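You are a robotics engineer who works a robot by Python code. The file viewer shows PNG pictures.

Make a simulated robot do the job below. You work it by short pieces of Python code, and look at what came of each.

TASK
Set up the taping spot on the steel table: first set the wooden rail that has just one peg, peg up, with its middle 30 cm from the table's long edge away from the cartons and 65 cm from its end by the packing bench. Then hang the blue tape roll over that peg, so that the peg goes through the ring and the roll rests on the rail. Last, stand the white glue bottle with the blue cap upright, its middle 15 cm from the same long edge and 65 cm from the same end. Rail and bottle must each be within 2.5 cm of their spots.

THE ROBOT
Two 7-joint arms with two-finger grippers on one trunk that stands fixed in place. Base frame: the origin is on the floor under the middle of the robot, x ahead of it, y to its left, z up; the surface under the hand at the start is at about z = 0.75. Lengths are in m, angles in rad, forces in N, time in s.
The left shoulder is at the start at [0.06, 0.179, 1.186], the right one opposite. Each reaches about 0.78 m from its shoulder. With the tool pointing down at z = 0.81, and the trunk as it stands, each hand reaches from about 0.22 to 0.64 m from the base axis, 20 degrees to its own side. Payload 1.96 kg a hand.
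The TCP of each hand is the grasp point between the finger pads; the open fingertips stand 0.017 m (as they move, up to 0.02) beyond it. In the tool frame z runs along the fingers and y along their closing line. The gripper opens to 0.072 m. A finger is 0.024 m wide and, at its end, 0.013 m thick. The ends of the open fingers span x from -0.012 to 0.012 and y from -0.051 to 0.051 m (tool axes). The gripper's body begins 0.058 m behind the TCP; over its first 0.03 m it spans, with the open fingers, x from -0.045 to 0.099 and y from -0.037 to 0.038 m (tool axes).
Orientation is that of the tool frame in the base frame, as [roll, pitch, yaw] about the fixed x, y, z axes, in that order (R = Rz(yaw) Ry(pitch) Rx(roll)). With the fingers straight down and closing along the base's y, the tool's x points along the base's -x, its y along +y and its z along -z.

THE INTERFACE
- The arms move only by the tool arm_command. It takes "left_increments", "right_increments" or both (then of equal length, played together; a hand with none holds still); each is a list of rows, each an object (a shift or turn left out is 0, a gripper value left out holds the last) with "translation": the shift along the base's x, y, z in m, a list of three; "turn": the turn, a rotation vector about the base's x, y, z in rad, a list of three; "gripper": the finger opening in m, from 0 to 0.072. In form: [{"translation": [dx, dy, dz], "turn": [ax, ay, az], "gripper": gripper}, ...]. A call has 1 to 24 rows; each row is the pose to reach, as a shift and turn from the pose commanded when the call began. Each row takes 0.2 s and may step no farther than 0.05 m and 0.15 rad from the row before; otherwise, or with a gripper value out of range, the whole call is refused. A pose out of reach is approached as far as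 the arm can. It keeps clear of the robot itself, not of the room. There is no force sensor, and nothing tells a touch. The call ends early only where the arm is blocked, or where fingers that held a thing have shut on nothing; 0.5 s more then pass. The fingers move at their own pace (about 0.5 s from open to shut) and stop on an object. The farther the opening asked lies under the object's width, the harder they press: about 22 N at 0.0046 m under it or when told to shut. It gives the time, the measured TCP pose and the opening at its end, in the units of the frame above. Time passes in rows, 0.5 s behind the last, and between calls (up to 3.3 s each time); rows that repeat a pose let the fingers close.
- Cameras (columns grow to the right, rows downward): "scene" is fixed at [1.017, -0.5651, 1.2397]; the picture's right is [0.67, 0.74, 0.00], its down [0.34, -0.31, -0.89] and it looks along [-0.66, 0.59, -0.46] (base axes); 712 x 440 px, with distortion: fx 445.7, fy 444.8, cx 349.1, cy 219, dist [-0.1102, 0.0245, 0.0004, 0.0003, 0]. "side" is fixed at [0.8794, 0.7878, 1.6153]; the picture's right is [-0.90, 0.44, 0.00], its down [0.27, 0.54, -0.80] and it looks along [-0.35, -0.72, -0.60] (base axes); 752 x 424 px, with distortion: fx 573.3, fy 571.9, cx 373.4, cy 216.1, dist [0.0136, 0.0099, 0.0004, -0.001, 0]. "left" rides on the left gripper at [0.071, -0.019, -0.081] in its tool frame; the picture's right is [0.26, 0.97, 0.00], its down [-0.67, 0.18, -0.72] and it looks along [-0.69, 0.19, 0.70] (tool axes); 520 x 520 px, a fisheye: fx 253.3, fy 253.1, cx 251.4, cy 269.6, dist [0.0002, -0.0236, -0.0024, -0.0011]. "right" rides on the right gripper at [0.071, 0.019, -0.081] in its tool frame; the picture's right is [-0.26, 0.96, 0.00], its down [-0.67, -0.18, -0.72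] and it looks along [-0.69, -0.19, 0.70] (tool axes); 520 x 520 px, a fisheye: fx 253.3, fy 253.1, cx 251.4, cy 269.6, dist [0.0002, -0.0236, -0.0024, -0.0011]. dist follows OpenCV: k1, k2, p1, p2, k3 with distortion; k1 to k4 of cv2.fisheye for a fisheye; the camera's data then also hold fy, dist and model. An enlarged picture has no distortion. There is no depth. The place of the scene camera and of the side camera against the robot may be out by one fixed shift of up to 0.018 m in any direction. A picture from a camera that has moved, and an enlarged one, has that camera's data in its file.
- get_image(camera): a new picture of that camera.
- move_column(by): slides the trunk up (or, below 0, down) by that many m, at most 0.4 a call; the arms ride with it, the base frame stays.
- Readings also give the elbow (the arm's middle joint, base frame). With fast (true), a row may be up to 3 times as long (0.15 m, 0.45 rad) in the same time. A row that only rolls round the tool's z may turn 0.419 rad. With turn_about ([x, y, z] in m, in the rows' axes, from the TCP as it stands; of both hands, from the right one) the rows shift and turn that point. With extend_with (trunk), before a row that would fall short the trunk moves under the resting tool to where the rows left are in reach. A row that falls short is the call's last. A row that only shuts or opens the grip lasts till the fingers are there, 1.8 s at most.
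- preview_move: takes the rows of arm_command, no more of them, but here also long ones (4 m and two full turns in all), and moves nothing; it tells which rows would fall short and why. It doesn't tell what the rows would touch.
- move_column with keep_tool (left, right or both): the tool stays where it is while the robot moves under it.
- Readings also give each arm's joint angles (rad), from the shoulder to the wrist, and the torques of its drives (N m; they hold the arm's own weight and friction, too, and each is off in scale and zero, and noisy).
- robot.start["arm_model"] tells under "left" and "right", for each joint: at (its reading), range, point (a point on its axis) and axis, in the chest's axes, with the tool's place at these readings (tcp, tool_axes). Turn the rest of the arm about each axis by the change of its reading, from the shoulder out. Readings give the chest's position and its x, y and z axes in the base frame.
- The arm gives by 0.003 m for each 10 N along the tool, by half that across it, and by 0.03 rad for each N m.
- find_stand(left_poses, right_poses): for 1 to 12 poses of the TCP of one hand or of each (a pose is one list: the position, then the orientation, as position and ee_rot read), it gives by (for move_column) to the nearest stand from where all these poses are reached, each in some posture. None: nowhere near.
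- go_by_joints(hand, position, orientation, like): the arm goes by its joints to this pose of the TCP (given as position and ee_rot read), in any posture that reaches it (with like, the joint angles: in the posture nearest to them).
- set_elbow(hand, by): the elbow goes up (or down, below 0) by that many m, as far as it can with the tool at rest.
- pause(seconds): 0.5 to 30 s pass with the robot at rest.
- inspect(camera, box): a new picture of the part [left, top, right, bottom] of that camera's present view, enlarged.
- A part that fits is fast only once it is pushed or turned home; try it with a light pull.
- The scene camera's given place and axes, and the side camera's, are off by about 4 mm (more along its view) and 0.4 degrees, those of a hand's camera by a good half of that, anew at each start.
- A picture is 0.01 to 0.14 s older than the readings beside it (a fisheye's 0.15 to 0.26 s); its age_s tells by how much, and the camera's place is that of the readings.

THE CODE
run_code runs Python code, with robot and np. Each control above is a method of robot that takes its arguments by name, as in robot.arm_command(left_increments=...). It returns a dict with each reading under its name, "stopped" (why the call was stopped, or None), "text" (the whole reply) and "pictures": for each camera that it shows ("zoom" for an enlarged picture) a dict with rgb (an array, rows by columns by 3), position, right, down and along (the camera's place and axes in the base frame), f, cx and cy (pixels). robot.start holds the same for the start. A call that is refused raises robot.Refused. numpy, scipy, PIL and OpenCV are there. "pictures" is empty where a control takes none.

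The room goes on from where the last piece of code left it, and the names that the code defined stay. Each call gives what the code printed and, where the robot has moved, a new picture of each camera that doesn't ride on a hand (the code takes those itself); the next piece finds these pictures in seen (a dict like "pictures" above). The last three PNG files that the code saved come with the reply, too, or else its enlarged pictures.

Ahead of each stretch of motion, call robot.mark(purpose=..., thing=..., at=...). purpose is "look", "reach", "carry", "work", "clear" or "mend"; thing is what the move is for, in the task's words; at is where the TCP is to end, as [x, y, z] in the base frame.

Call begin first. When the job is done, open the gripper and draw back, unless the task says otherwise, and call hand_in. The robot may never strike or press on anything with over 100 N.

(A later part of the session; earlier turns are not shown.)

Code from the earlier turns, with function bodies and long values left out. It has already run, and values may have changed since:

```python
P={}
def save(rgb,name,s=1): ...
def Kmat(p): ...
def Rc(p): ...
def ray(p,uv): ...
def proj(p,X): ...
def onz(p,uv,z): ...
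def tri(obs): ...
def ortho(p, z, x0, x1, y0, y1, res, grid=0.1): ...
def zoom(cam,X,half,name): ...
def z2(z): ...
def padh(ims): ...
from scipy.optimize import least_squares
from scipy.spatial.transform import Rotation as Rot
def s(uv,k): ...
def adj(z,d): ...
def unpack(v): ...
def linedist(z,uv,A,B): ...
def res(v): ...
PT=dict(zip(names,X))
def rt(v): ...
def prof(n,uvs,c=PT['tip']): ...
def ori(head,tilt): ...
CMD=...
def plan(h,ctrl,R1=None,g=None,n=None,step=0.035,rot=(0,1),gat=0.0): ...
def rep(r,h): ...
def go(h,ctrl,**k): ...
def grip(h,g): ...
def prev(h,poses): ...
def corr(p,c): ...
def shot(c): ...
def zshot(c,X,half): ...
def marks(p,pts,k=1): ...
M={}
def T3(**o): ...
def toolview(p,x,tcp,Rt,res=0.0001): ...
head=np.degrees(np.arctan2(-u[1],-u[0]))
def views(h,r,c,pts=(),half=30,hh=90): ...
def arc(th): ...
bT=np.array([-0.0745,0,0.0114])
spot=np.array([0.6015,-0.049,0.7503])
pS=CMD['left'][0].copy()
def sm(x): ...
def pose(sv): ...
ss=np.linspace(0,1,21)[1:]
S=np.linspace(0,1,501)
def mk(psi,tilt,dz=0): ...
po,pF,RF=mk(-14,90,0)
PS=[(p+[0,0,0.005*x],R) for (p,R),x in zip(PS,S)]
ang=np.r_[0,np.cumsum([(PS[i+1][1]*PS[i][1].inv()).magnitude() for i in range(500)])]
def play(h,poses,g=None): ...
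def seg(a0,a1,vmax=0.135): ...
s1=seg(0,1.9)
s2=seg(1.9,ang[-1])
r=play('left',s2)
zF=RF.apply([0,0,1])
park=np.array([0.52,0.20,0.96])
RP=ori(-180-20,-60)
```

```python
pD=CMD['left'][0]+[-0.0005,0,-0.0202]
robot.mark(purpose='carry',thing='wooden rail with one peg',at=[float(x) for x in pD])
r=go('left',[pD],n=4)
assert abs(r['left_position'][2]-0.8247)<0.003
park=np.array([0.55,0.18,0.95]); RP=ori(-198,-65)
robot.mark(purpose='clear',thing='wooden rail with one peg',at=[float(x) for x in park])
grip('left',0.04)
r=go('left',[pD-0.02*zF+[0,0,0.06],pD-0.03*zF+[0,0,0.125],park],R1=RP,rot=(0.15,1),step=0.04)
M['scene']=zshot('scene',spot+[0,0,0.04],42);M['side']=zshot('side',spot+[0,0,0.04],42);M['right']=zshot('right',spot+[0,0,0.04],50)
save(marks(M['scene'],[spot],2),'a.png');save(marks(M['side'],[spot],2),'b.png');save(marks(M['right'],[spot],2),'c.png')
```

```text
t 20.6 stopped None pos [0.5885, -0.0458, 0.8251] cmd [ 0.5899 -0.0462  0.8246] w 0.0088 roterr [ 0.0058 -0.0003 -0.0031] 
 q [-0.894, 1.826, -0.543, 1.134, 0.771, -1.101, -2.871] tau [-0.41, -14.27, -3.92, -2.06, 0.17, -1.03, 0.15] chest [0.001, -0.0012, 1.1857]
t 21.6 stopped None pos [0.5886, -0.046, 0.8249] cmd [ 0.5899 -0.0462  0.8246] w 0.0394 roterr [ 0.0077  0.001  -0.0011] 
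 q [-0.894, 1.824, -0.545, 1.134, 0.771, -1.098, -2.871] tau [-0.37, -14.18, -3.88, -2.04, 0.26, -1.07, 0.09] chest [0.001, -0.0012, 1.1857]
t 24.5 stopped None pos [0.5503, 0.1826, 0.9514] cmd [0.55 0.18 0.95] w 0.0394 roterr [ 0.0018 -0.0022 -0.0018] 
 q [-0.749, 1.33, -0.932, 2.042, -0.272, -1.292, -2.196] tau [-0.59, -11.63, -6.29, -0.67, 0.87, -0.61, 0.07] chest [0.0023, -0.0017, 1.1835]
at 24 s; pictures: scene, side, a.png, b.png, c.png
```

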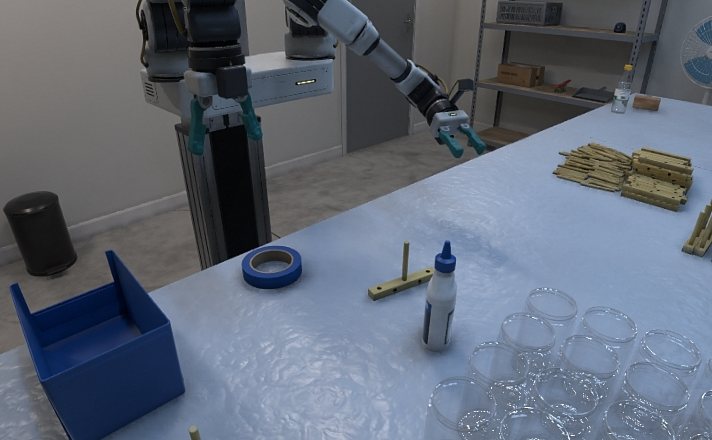

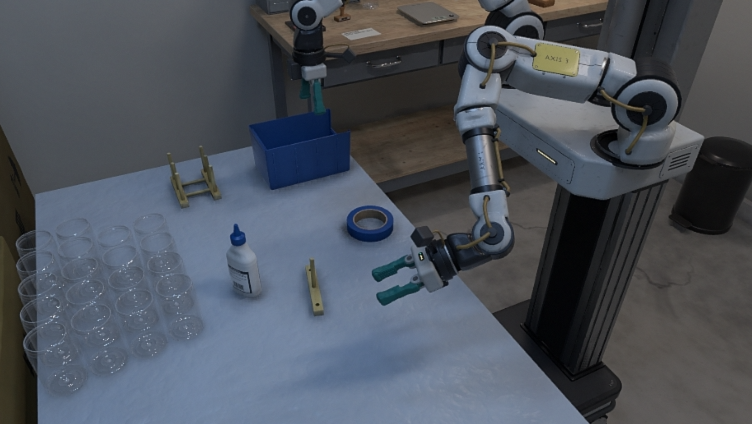

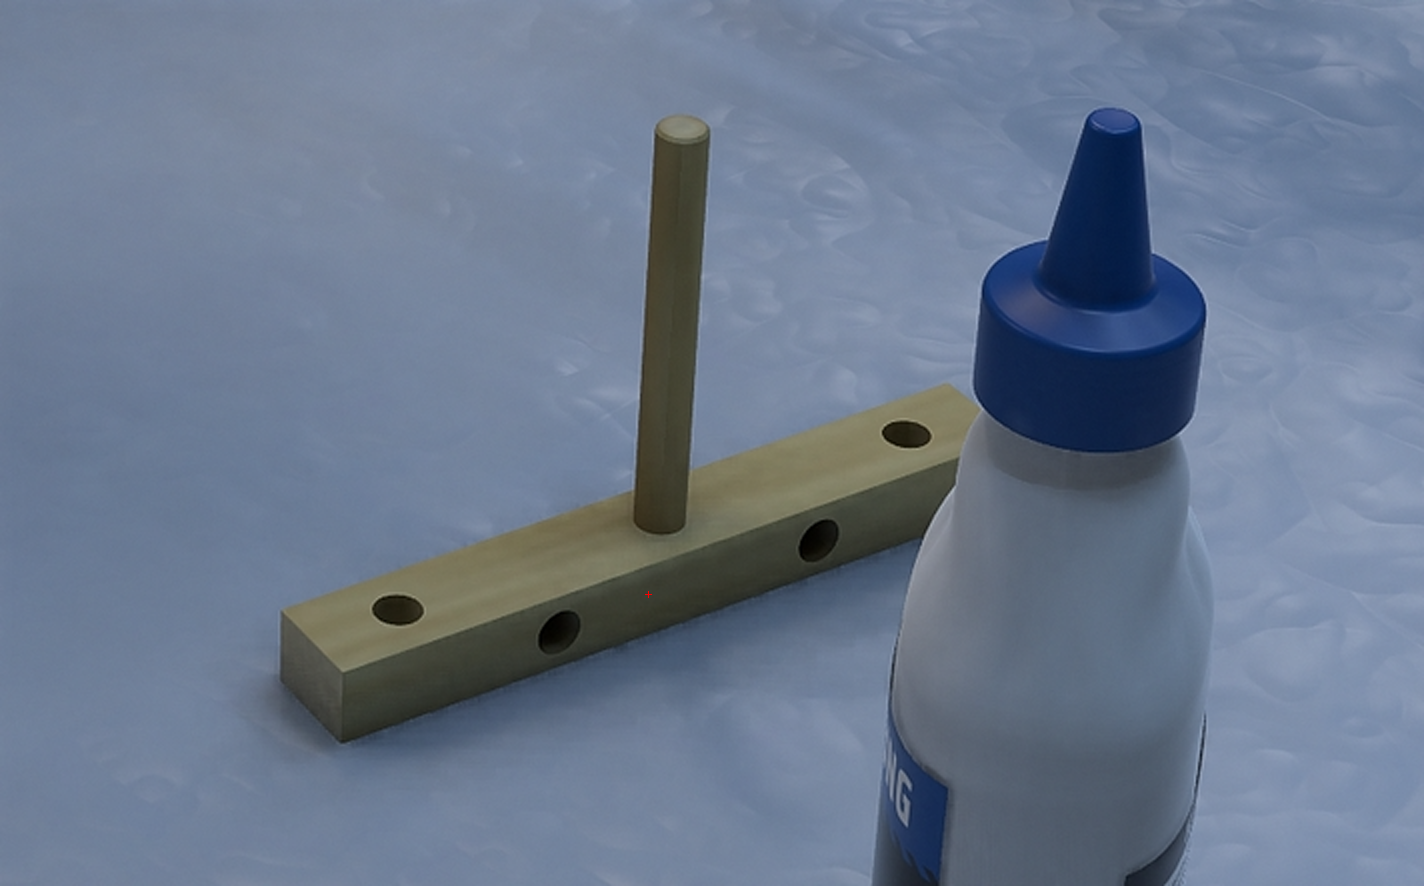

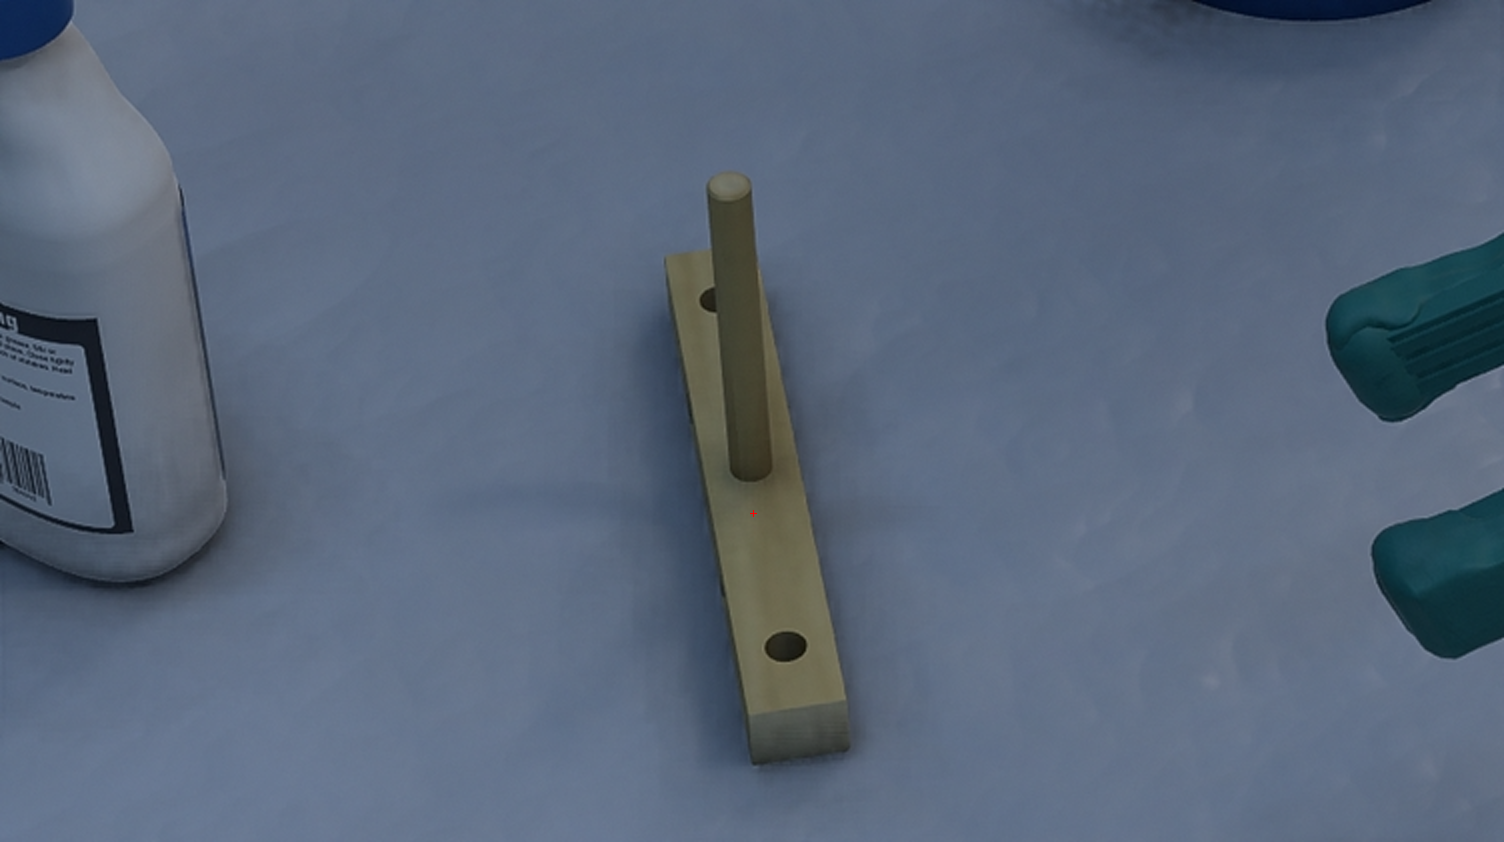

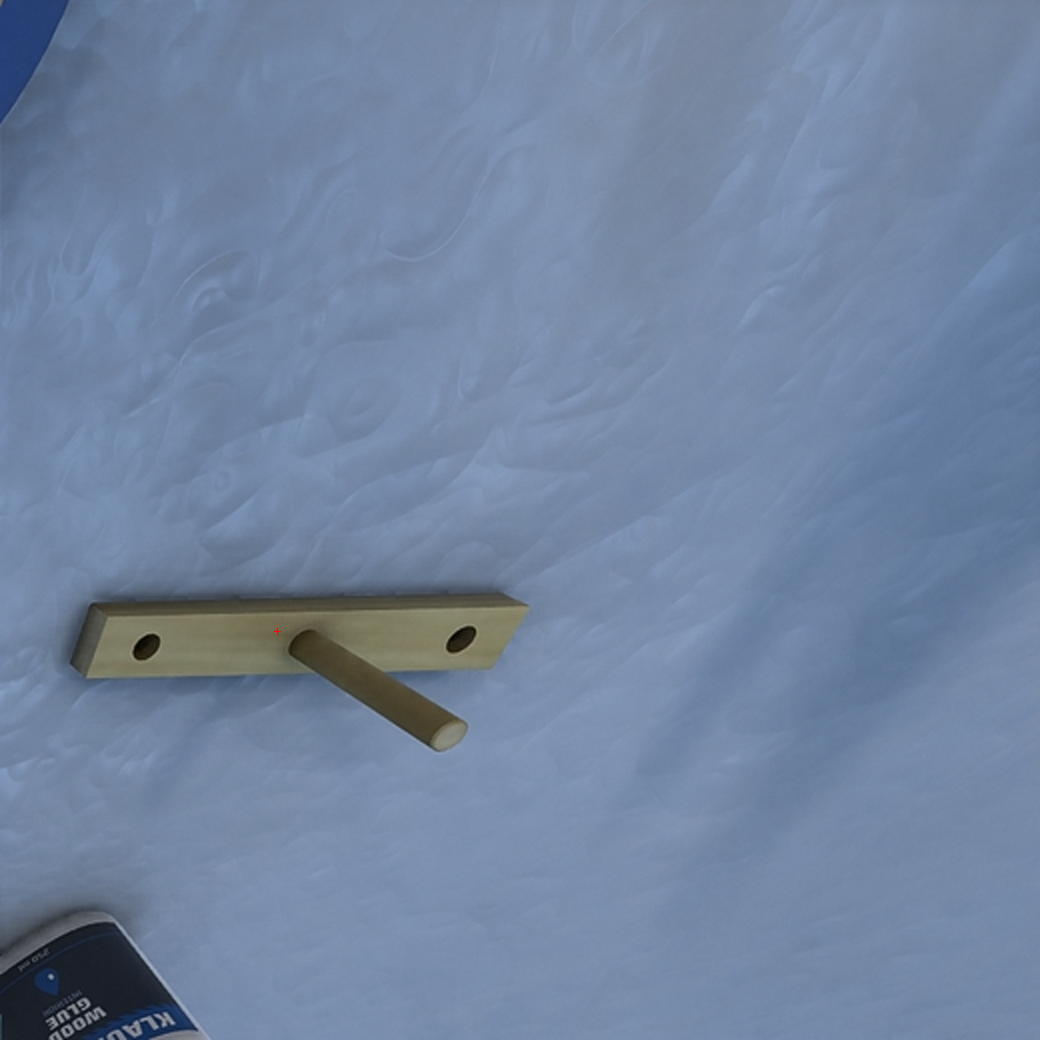

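```python
peg=T3(scene=(682,128),side=(729,185),right=(448,735)); hA=T3(scene=(397,609),side=(719,299),right=(146,646)); hB=T3(scene=(906,434),side=(785,646),right=(461,639)); print(peg,hA,hB)
peg=peg[0]; hA=hA[0]; hB=hB[0]
RT=ori(0,20); zT=RT.apply([0,0,1]); tc=np.array([0.4001,-0.1945,0.7503])
gT=tc+[0,-0.047,0.0135]-0.012*zT; tT=np.r_[peg[:2],0.7651]+(gT-tc); print(gT,tT)
prev('right',[(gT+[0,0,.045],RT),(gT,RT),(gT+[0.03,0.02,.1],RT),(tT+[0,0,.11],RT),(tT,RT)])
robot.mark(purpose='reach',thing='blue tape roll',at=[float(x) for x in gT])
r=go('right',[gT+[0.01,-0.005,0.13],gT+[0,0,0.042]],R1=RT,g=0.042)
def ring(c,z,rad,n=16): a=np.arange(n)*2*np.pi/n; return list(np.c_[c[0]+rad*np.cos(a),c[1]+rad*np.sin(a),np.full(n,z)])
views('right',r,tc+[0,-0.02,0.04],ring(tc,0.7752,0.056)+ring(tc,0.7752,0.038),half=42,hh=140)
```

```text
(array([ 0.6012, -0.048 ,  0.8428]), [0.0007, 0.0002, 0.0007]) (array([ 0.5885, -0.0992,  0.765 ]), [0.0005, 0.0002, 0.0005]) (array([0.614 , 0.0037, 0.765 ]), [0.0005, 0.0003, 0.0006])
[ 0.396  -0.2415  0.7751] [ 0.597  -0.095   0.7899]
every row is in reach
t 27.9 stopped None pos [0.395, -0.2393, 0.819] cmd [ 0.396  -0.2415  0.8171] w 0.0421 roterr [ 0.0006  0.0041 -0.0024] 
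 q [0.41, 0.977, 0.168, 2.18, 0.075, -0.339, -0.414] tau [0.45, -9.48, 2.07, -0.8, -0.21, -0.27, -0.1] chest [0.0021, -0.0017, 1.1835]
at 28 s; pictures: scene, side, a.png, b.png, c.png
```

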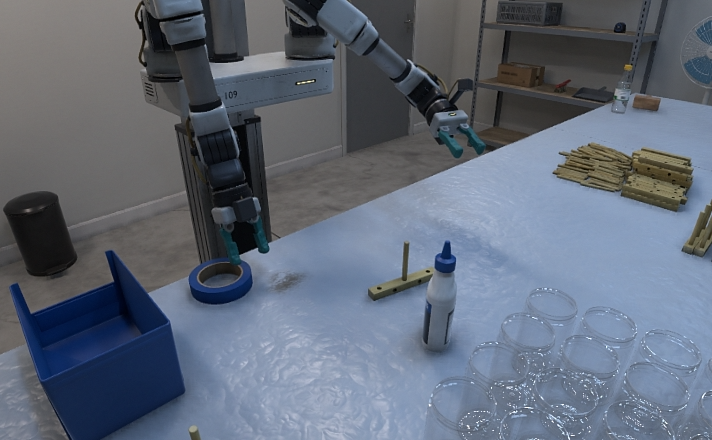

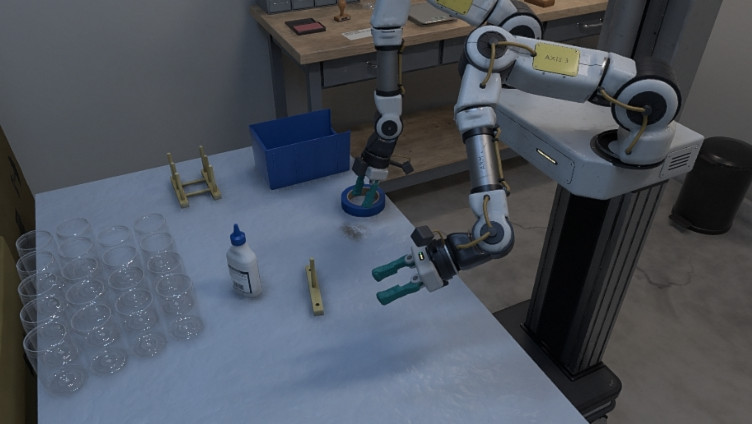

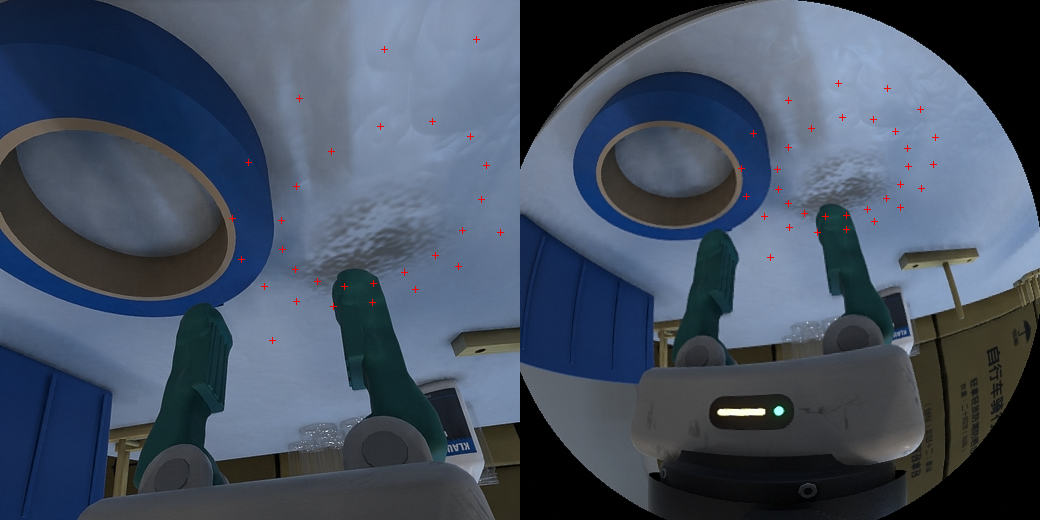

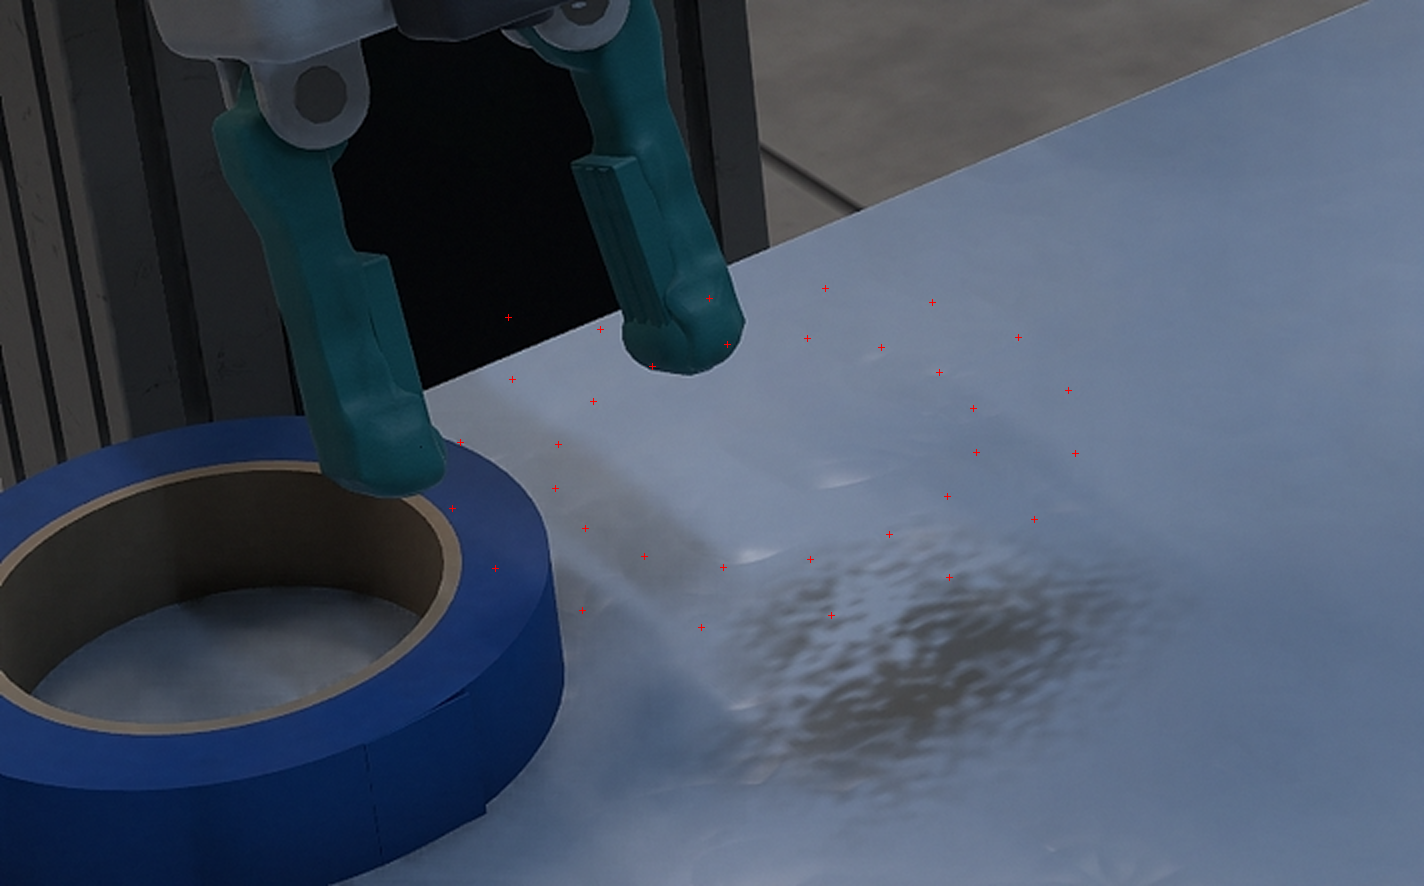

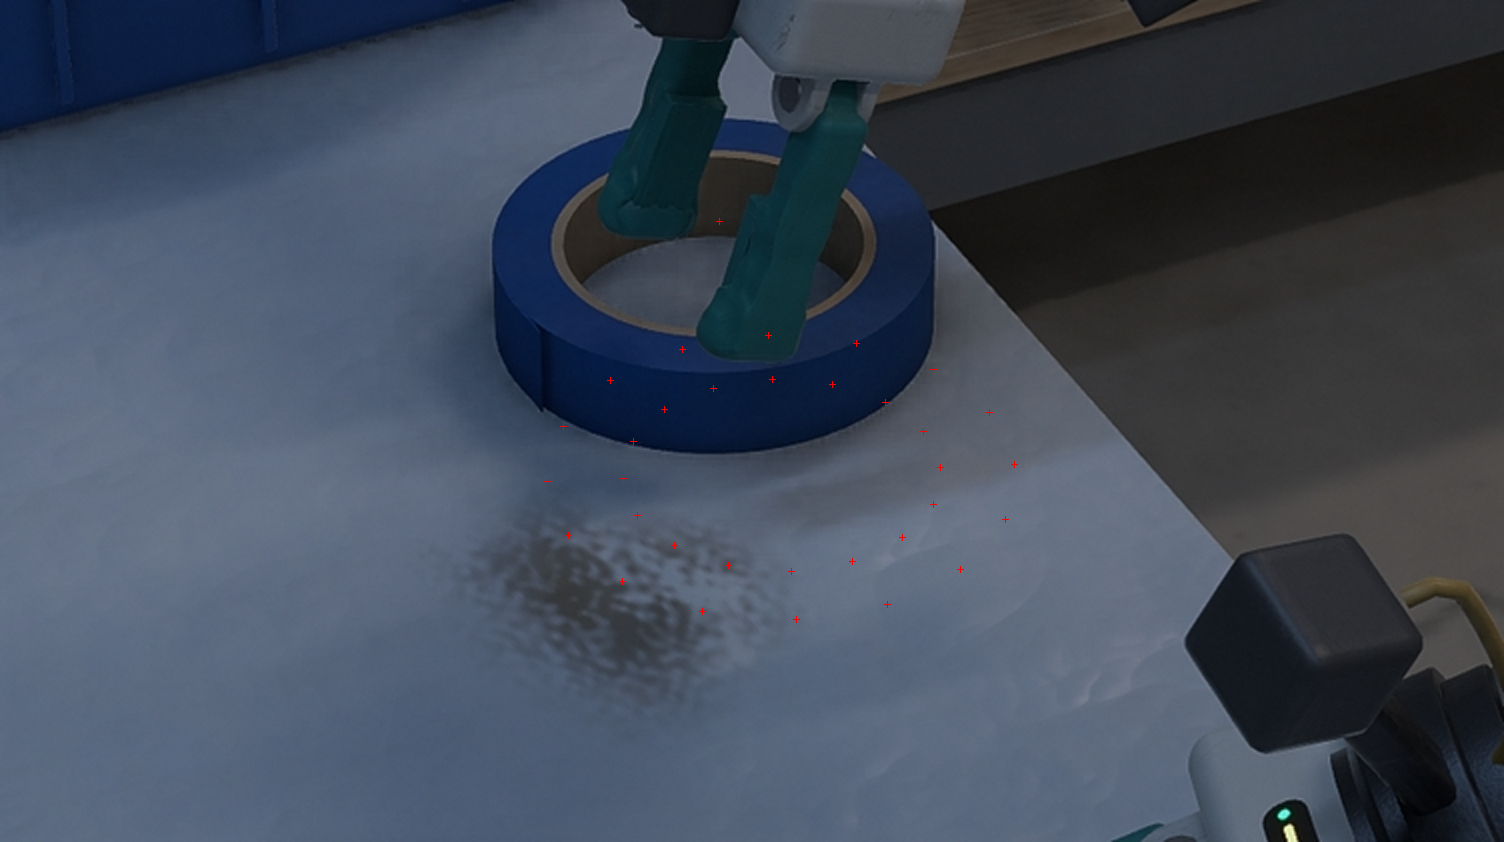

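```python
c1=np.array([0.39,-0.29,0.77])
N={'scene':zshot('scene',c1,42),'side':zshot('side',c1,40),'right':shot('right'),'left':zshot('left',c1,40)}
obs2=[(M['side'],[s(p,2) for p in[(492,250),(935,235),(600,357),(850,338),(735,119),(570,149)]],[s(p,2) for p in[(564,245),(864,240),(735,158)]]),
(M['scene'],[s(p,2) for p in[(549,550),(270,417),(150,790),(365,744),(0,492)]],[s(p,2) for p in[(443,560),(270,469),(170,724)]]),
(corr(P['right'],'right'),[(53,168),(165,240)],[(82,172),(150,222),(217,180),(145,127)])]
for p,o,i in obs2:
    f=lambda v:np.r_[np.linalg.norm(onz(p,o,0.7752)[:,:2]-v,axis=1)-0.0561,np.linalg.norm(onz(p,i,0.7752)[:,:2]-v,axis=1)-0.0379]
    q=least_squares(f,[0.39,-0.29]); print(q.x,np.abs(q.fun).max())
    if p is M['side']: tc2=q.x
pts=ring(tc2,0.7752,0.056)+ring(tc2,0.7752,0.038)
save(padh([marks(N['scene'],pts),marks(N['side'],pts)]),'a.png');save(padh([marks(N['right'],pts+[peg,hA,hB]),marks(N['left'],pts)]),'b.png')
pp=[peg,hA,hB,PT['tip']]
save(padh([marks(zshot('scene',[0.66,-0.08,0.83],70),pp),marks(zshot('side',[0.66,-0.08,0.83],65),pp)]),'c.png')
```

```text
[ 0.3736 -0.2892] 0.001977751976430943
[ 0.3738 -0.2892] 0.0005358164963396791
[ 0.373  -0.2857] 0.002825878462211613
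at 28 s; pictures: a.png, b.png, c.png
```

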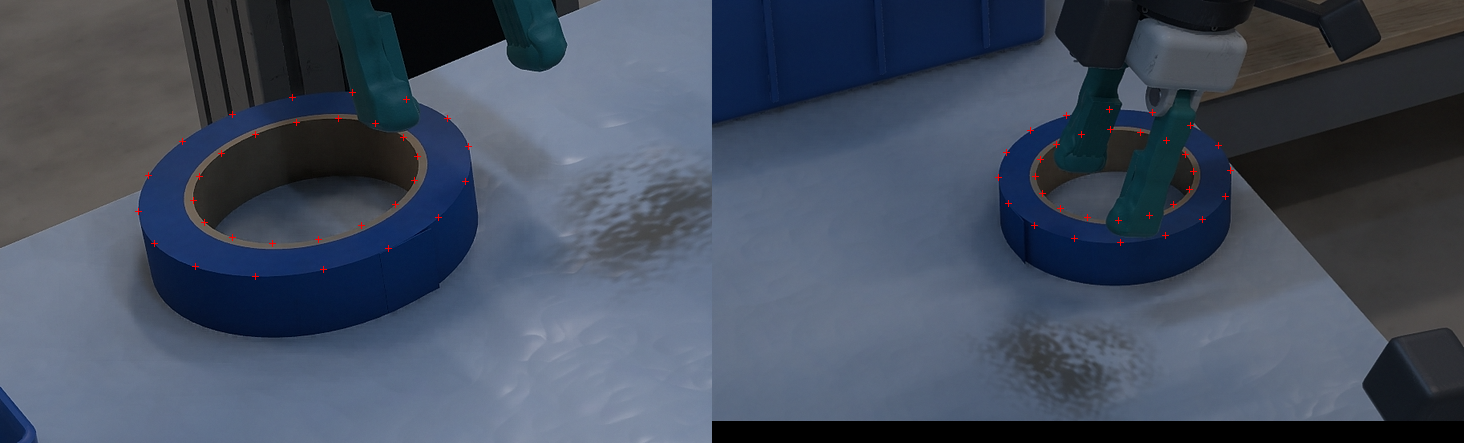

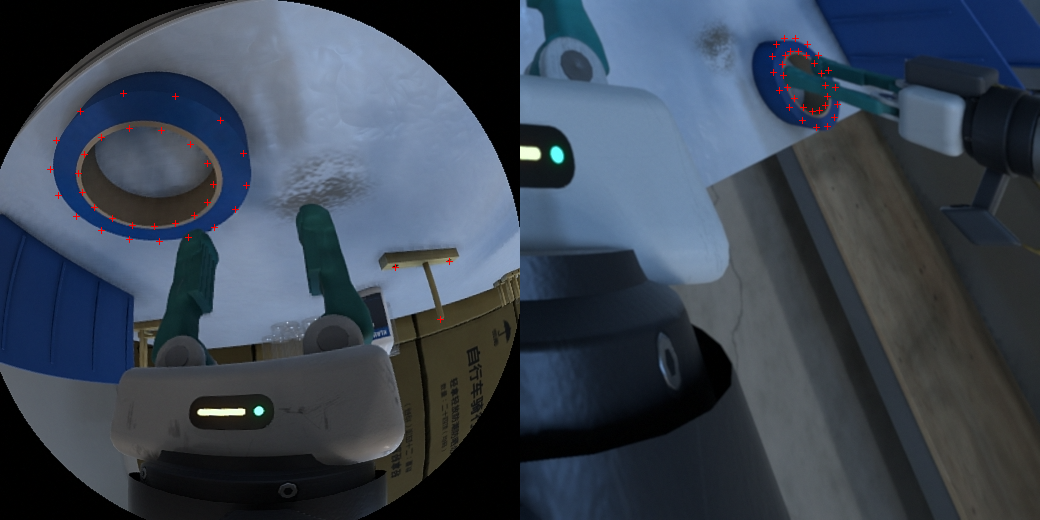

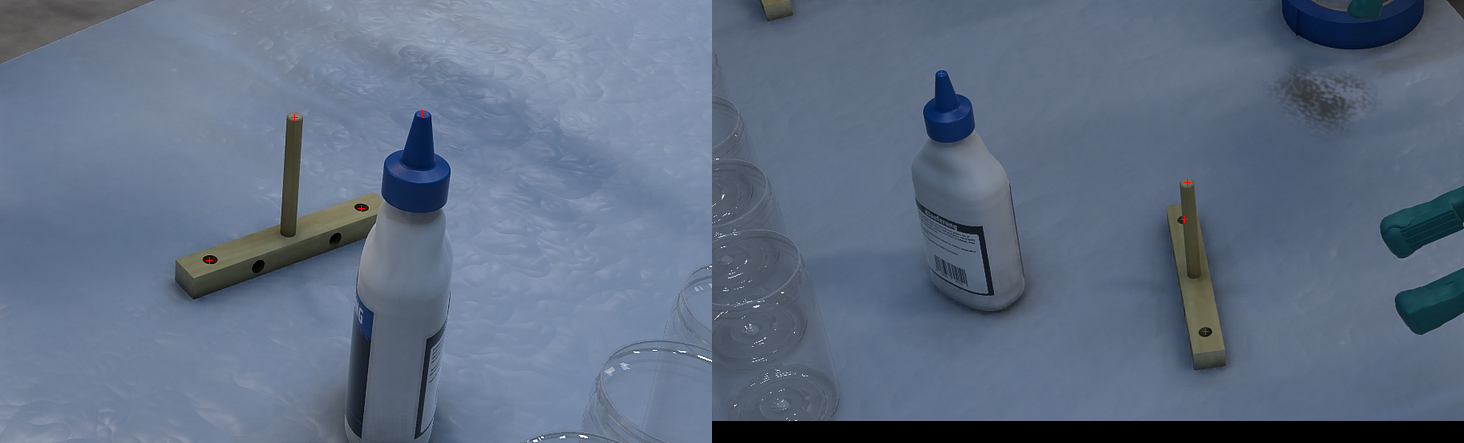

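```python
tc=np.array([0.3737,-0.2888,0.7503])
gT=tc+[0,0.047,0.0125]-0.012*zT
RT2=ori(8,20); Rz8=Rot.from_euler('z',8,degrees=True)
tT=np.r_[peg[:2],0.7651]+Rz8.apply(gT-tc); print(gT,tT)
prev('right',[(gT,RT),(gT+[0.04,0.03,.1],RT),(tT+[0,0,.11],RT2),(tT,RT2)])
robot.mark(purpose='reach',thing='blue tape roll',at=[float(x) for x in gT])
gc=gT+[0.001,-0.0012,-0.001]
r=go('right',[gc+[0,0,0.038],gc],n=5)
pr=shot('right'); 
# make sure that the roll is still there before closing
uv=proj(pr,ring(tc,0.7752,0.049)[8:15]).round().astype(int); col=pr['rgb'][uv[:,1],uv[:,0]].astype(float); print(col[:,2]/col[:,0])
assert (col[:,2]/col[:,0]>2).mean()>0.8
r=grip('right',0.012); rG=r
views('right',r,tc+[0,0.02,0.03],ring(tc,0.7752,0.056)+ring(tc,0.7752,0.038),half=45,hh=140)
```

```text
[ 0.3696 -0.2418  0.7741] [ 0.5905 -0.002   0.7889]
every row is in reach
t 29.4 stopped None pos [0.3691, -0.2417, 0.7772] cmd [ 0.3706 -0.243   0.7731] w 0.0421 roterr [ 0.0006  0.0041 -0.0024] 
 q [0.449, 1.138, 0.155, 2.149, 0.012, -0.461, -0.417] tau [0.46, -9.17, 1.92, -0.06, -0.23, -0.29, -0.09] chest [0.0021, -0.0018, 1.1835]
[3.8    4.4545 5.15   7.2143 7.4286 6.3125 5.4444]
t 30.5 stopped None pos [0.369, -0.2416, 0.7771] cmd [ 0.3706 -0.243   0.7731] w 0.0159 roterr [-0.0006  0.0041 -0.0008] 
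 q [0.447, 1.138, 0.155, 2.149, 0.014, -0.464, -0.417] tau [1.22, -9.3, 2.19, -0.27, -0.43, -0.4, -0.11] chest [0.002, -0.0018, 1.1834]
at 31 s; pictures: scene, side, a.png, b.png, c.png
```

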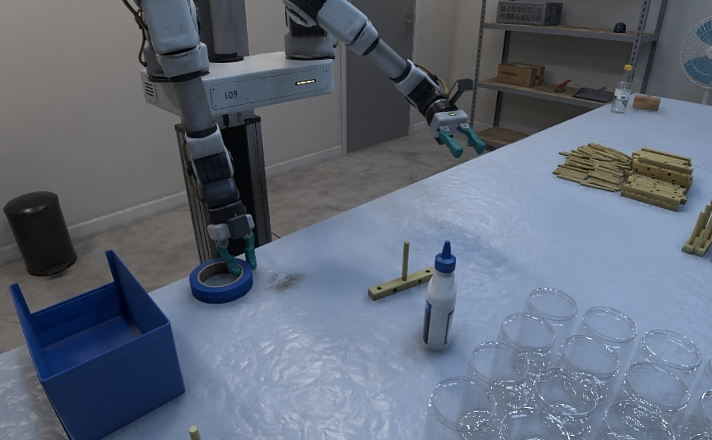

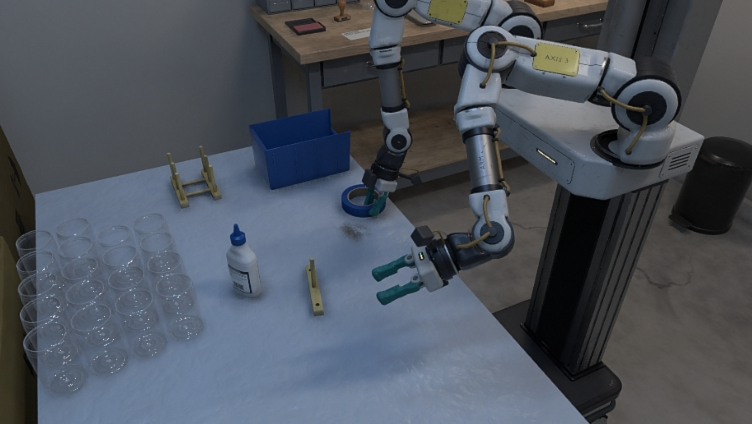

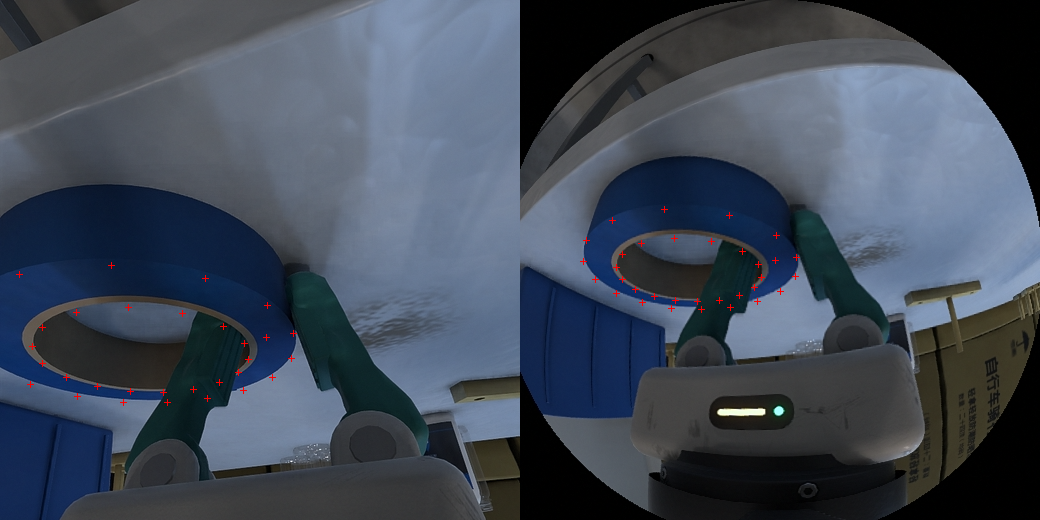

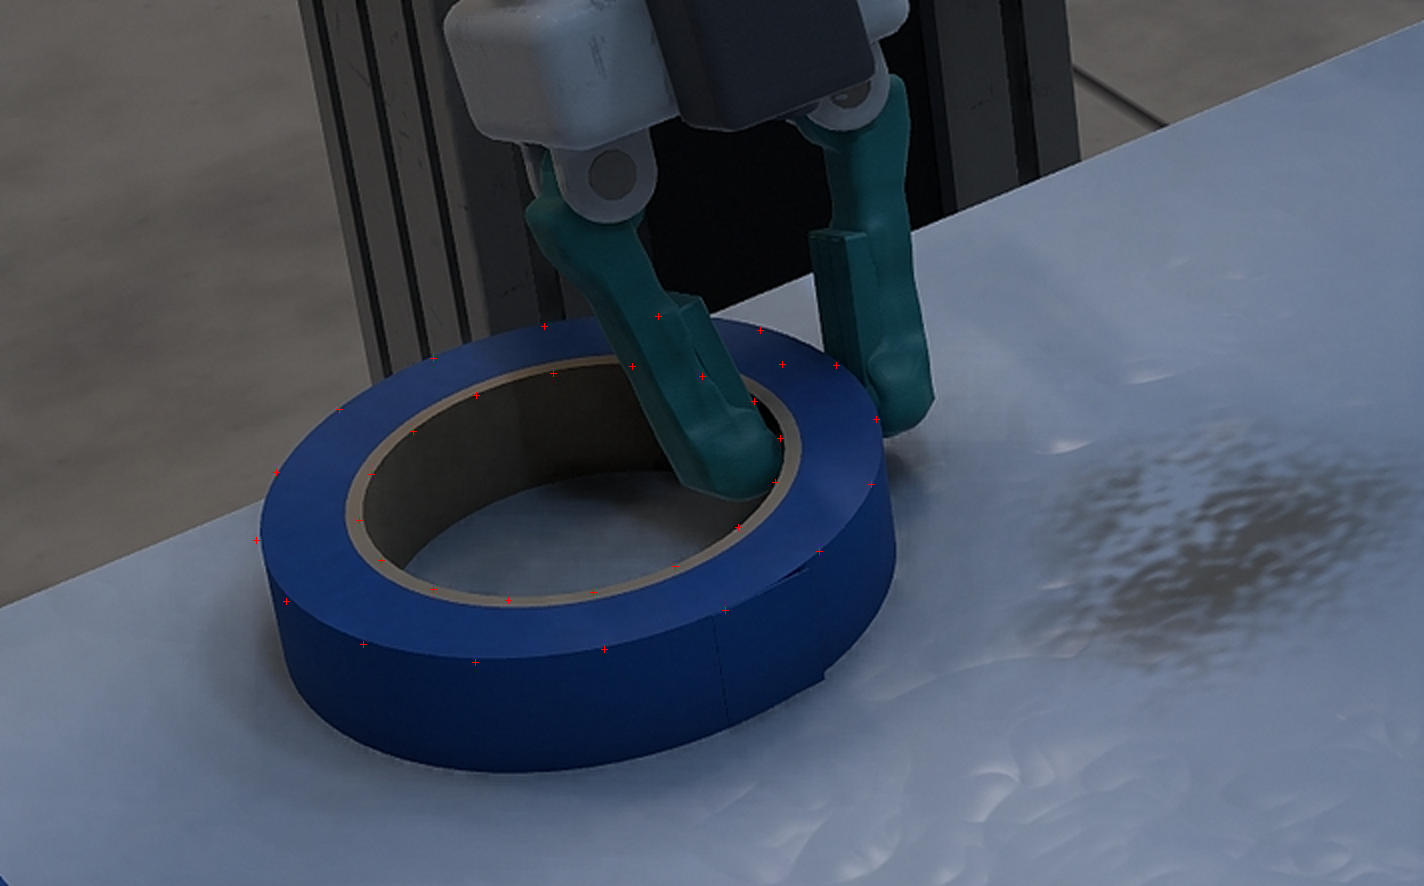

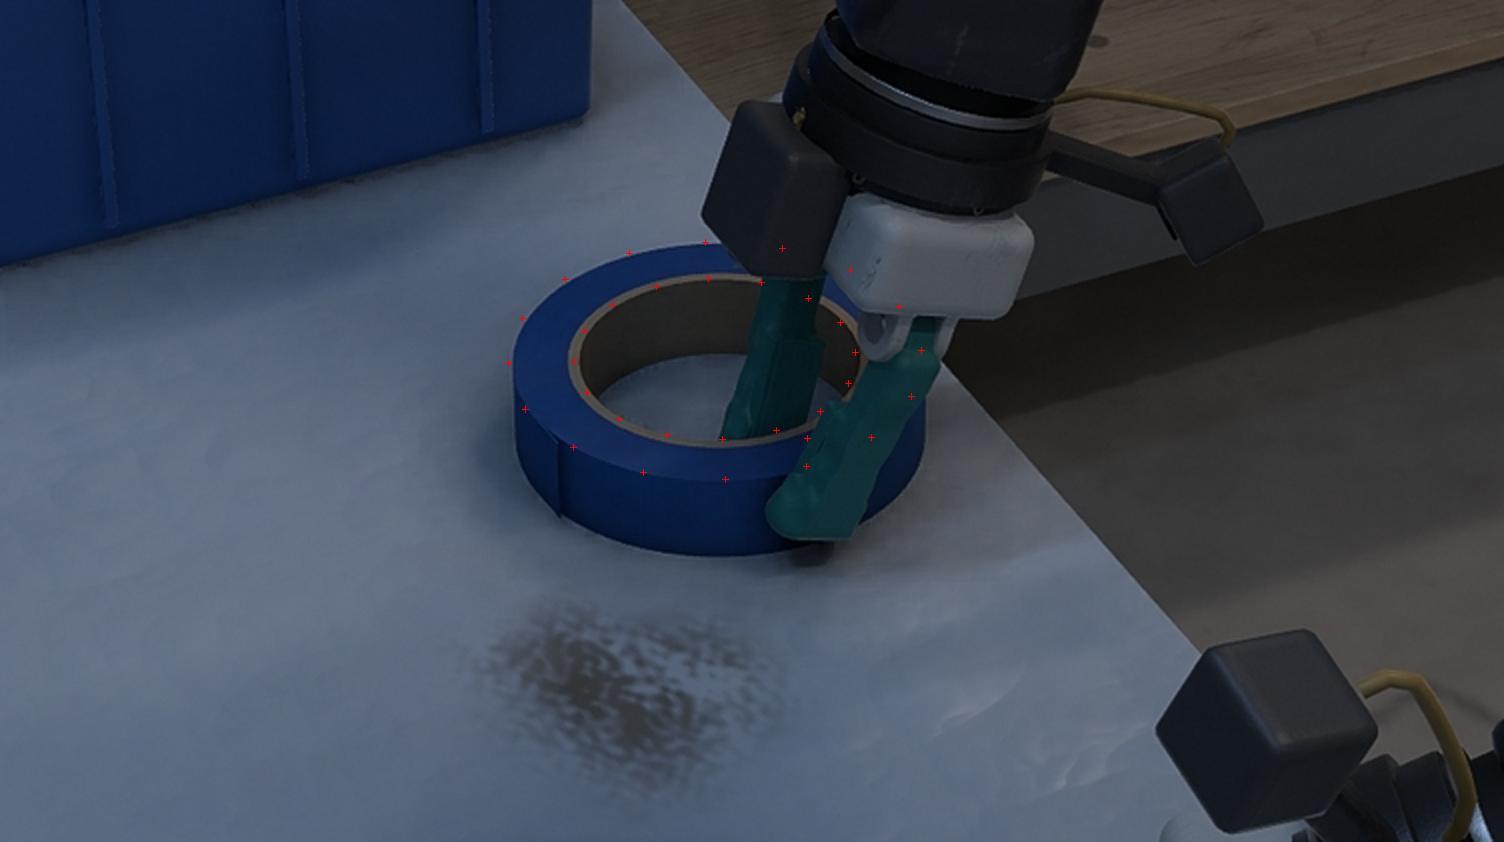

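```python
off=np.array(rG['right_position'])-(tc+[-0.0008,0.0003,0])
tT=np.r_[peg[:2],0.7651]+Rz8.apply(off); print(off,tT)
robot.mark(purpose='carry',thing='blue tape roll',at=[float(x) for x in tT])
hv=tT+[0,0,0.102]
r=go('right',[gc+[0.01,0.005,0.11],hv+[-0.06,-0.06,0.04],hv],R1=RT2,step=0.04,rot=(0.1,1))
cc=np.array(r['right_position'])-Rz8.apply(off); print(cc)
views('right',r,cc+[0,0,-0.02],ring(cc,cc[2]+0.0249,0.056)+ring(cc,cc[2]+0.0249,0.038)+[peg,hA,hB],half=62,hh=140)
```

```text
[-0.0039  0.0469  0.0268] [ 0.5908 -0.0021  0.7919]
t 34.9 stopped None pos [0.5891, 0.001, 0.8953] cmd [ 0.5908 -0.0021  0.8939] w 0.0159 roterr [-0.0019 -0.0042  0.0001] 
 q [-0.403, 1.089, -0.077, 1.311, -0.038, 0.4, 0.271] tau [1.22, -14.11, -0.68, -4.31, -0.29, -0.29, -0.13] chest [0.0029, -0.0002, 1.1865]
[ 0.5995 -0.0449  0.8685]
at 35 s; pictures: scene, side, a.png, b.png, c.png
```

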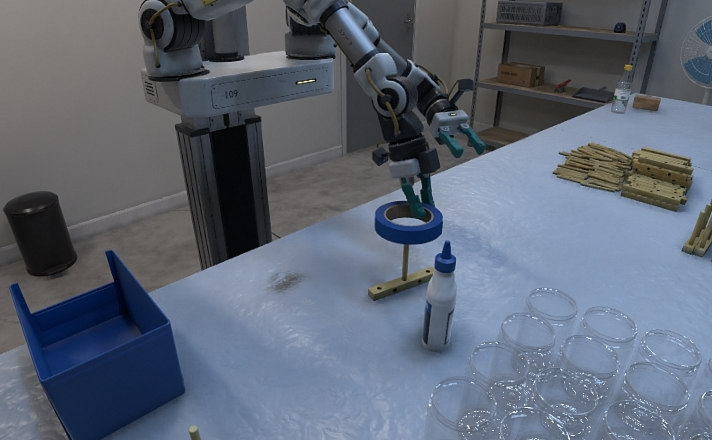

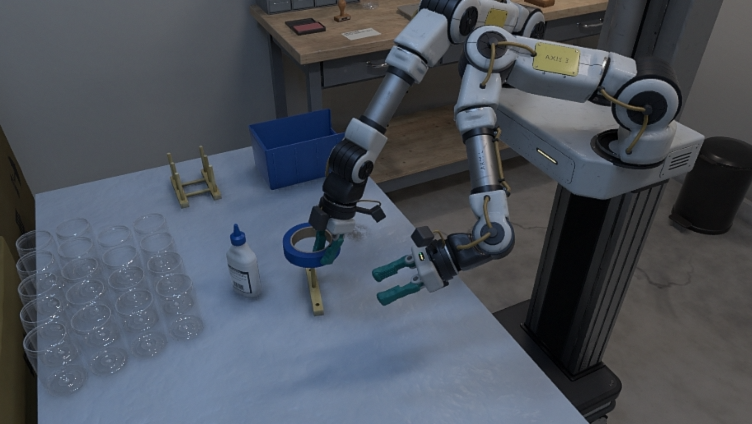

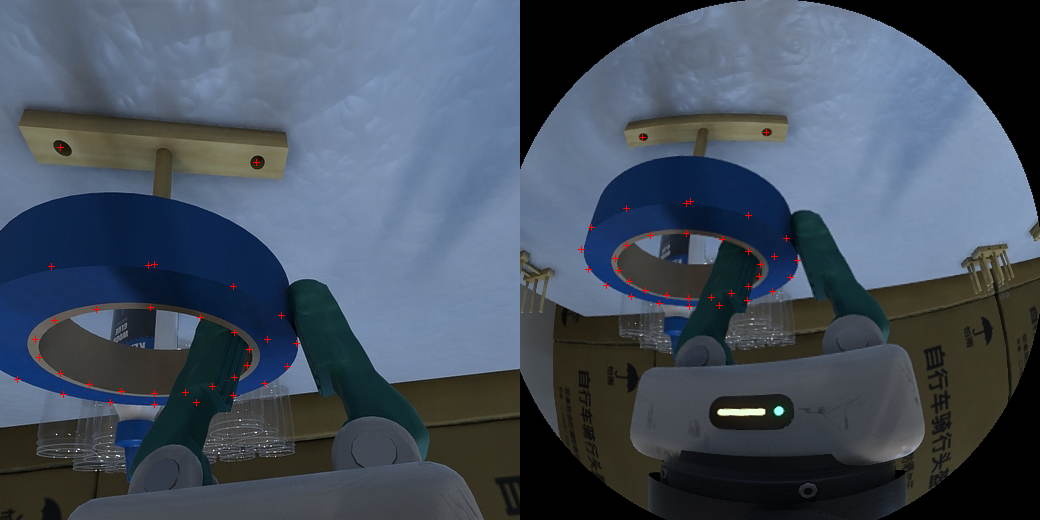

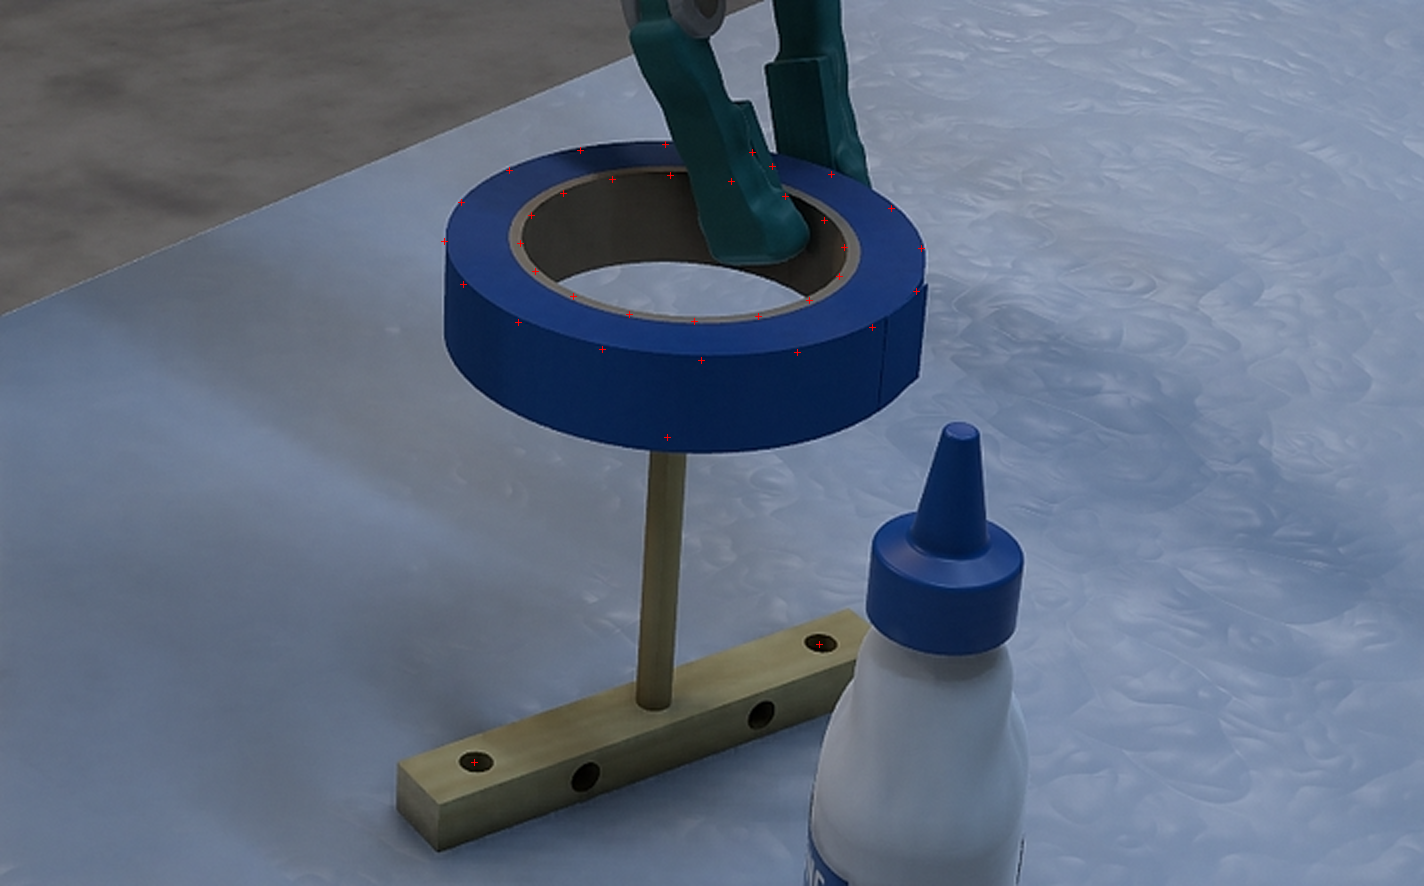

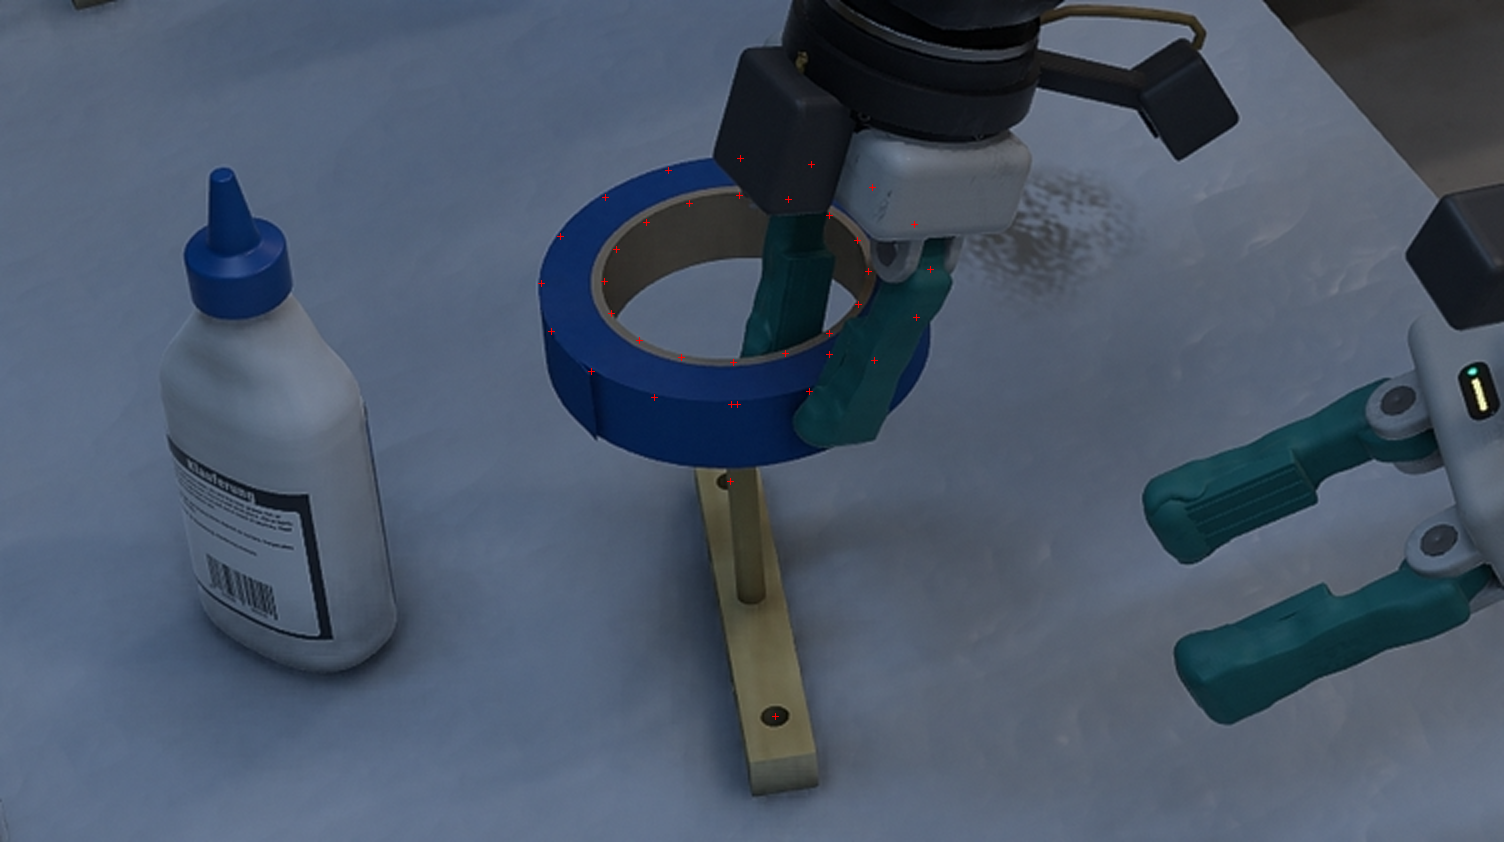

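```python
dn=hv+[0.0013,-0.003,-0.1052]
r=go('right',[dn+[0,0,0.05],dn],n=8)
cc=np.array(r['right_position'])-Rz8.apply(off); print(cc)
views('right',r,cc+[0,0,0.035],ring(peg,0.79,0.056)+ring(peg,0.79,0.038)+[peg],half=50,hh=140)
```

```text
t 36.8 stopped None pos [0.5902, -0.0038, 0.7919] cmd [ 0.5921 -0.0051  0.7887] w 0.0159 roterr [-0.0017 -0.0052  0.0021] 
 q [-0.368, 1.414, -0.044, 1.063, -0.122, 0.319, 0.337] tau [0.67, -12.07, -0.74, -3.0, -0.25, 0.08, -0.06] chest [0.0031, -0.0004, 1.1854]
[ 0.6006 -0.0497  0.7651]
at 37 s; pictures: scene, side, a.png, b.png, c.png
```

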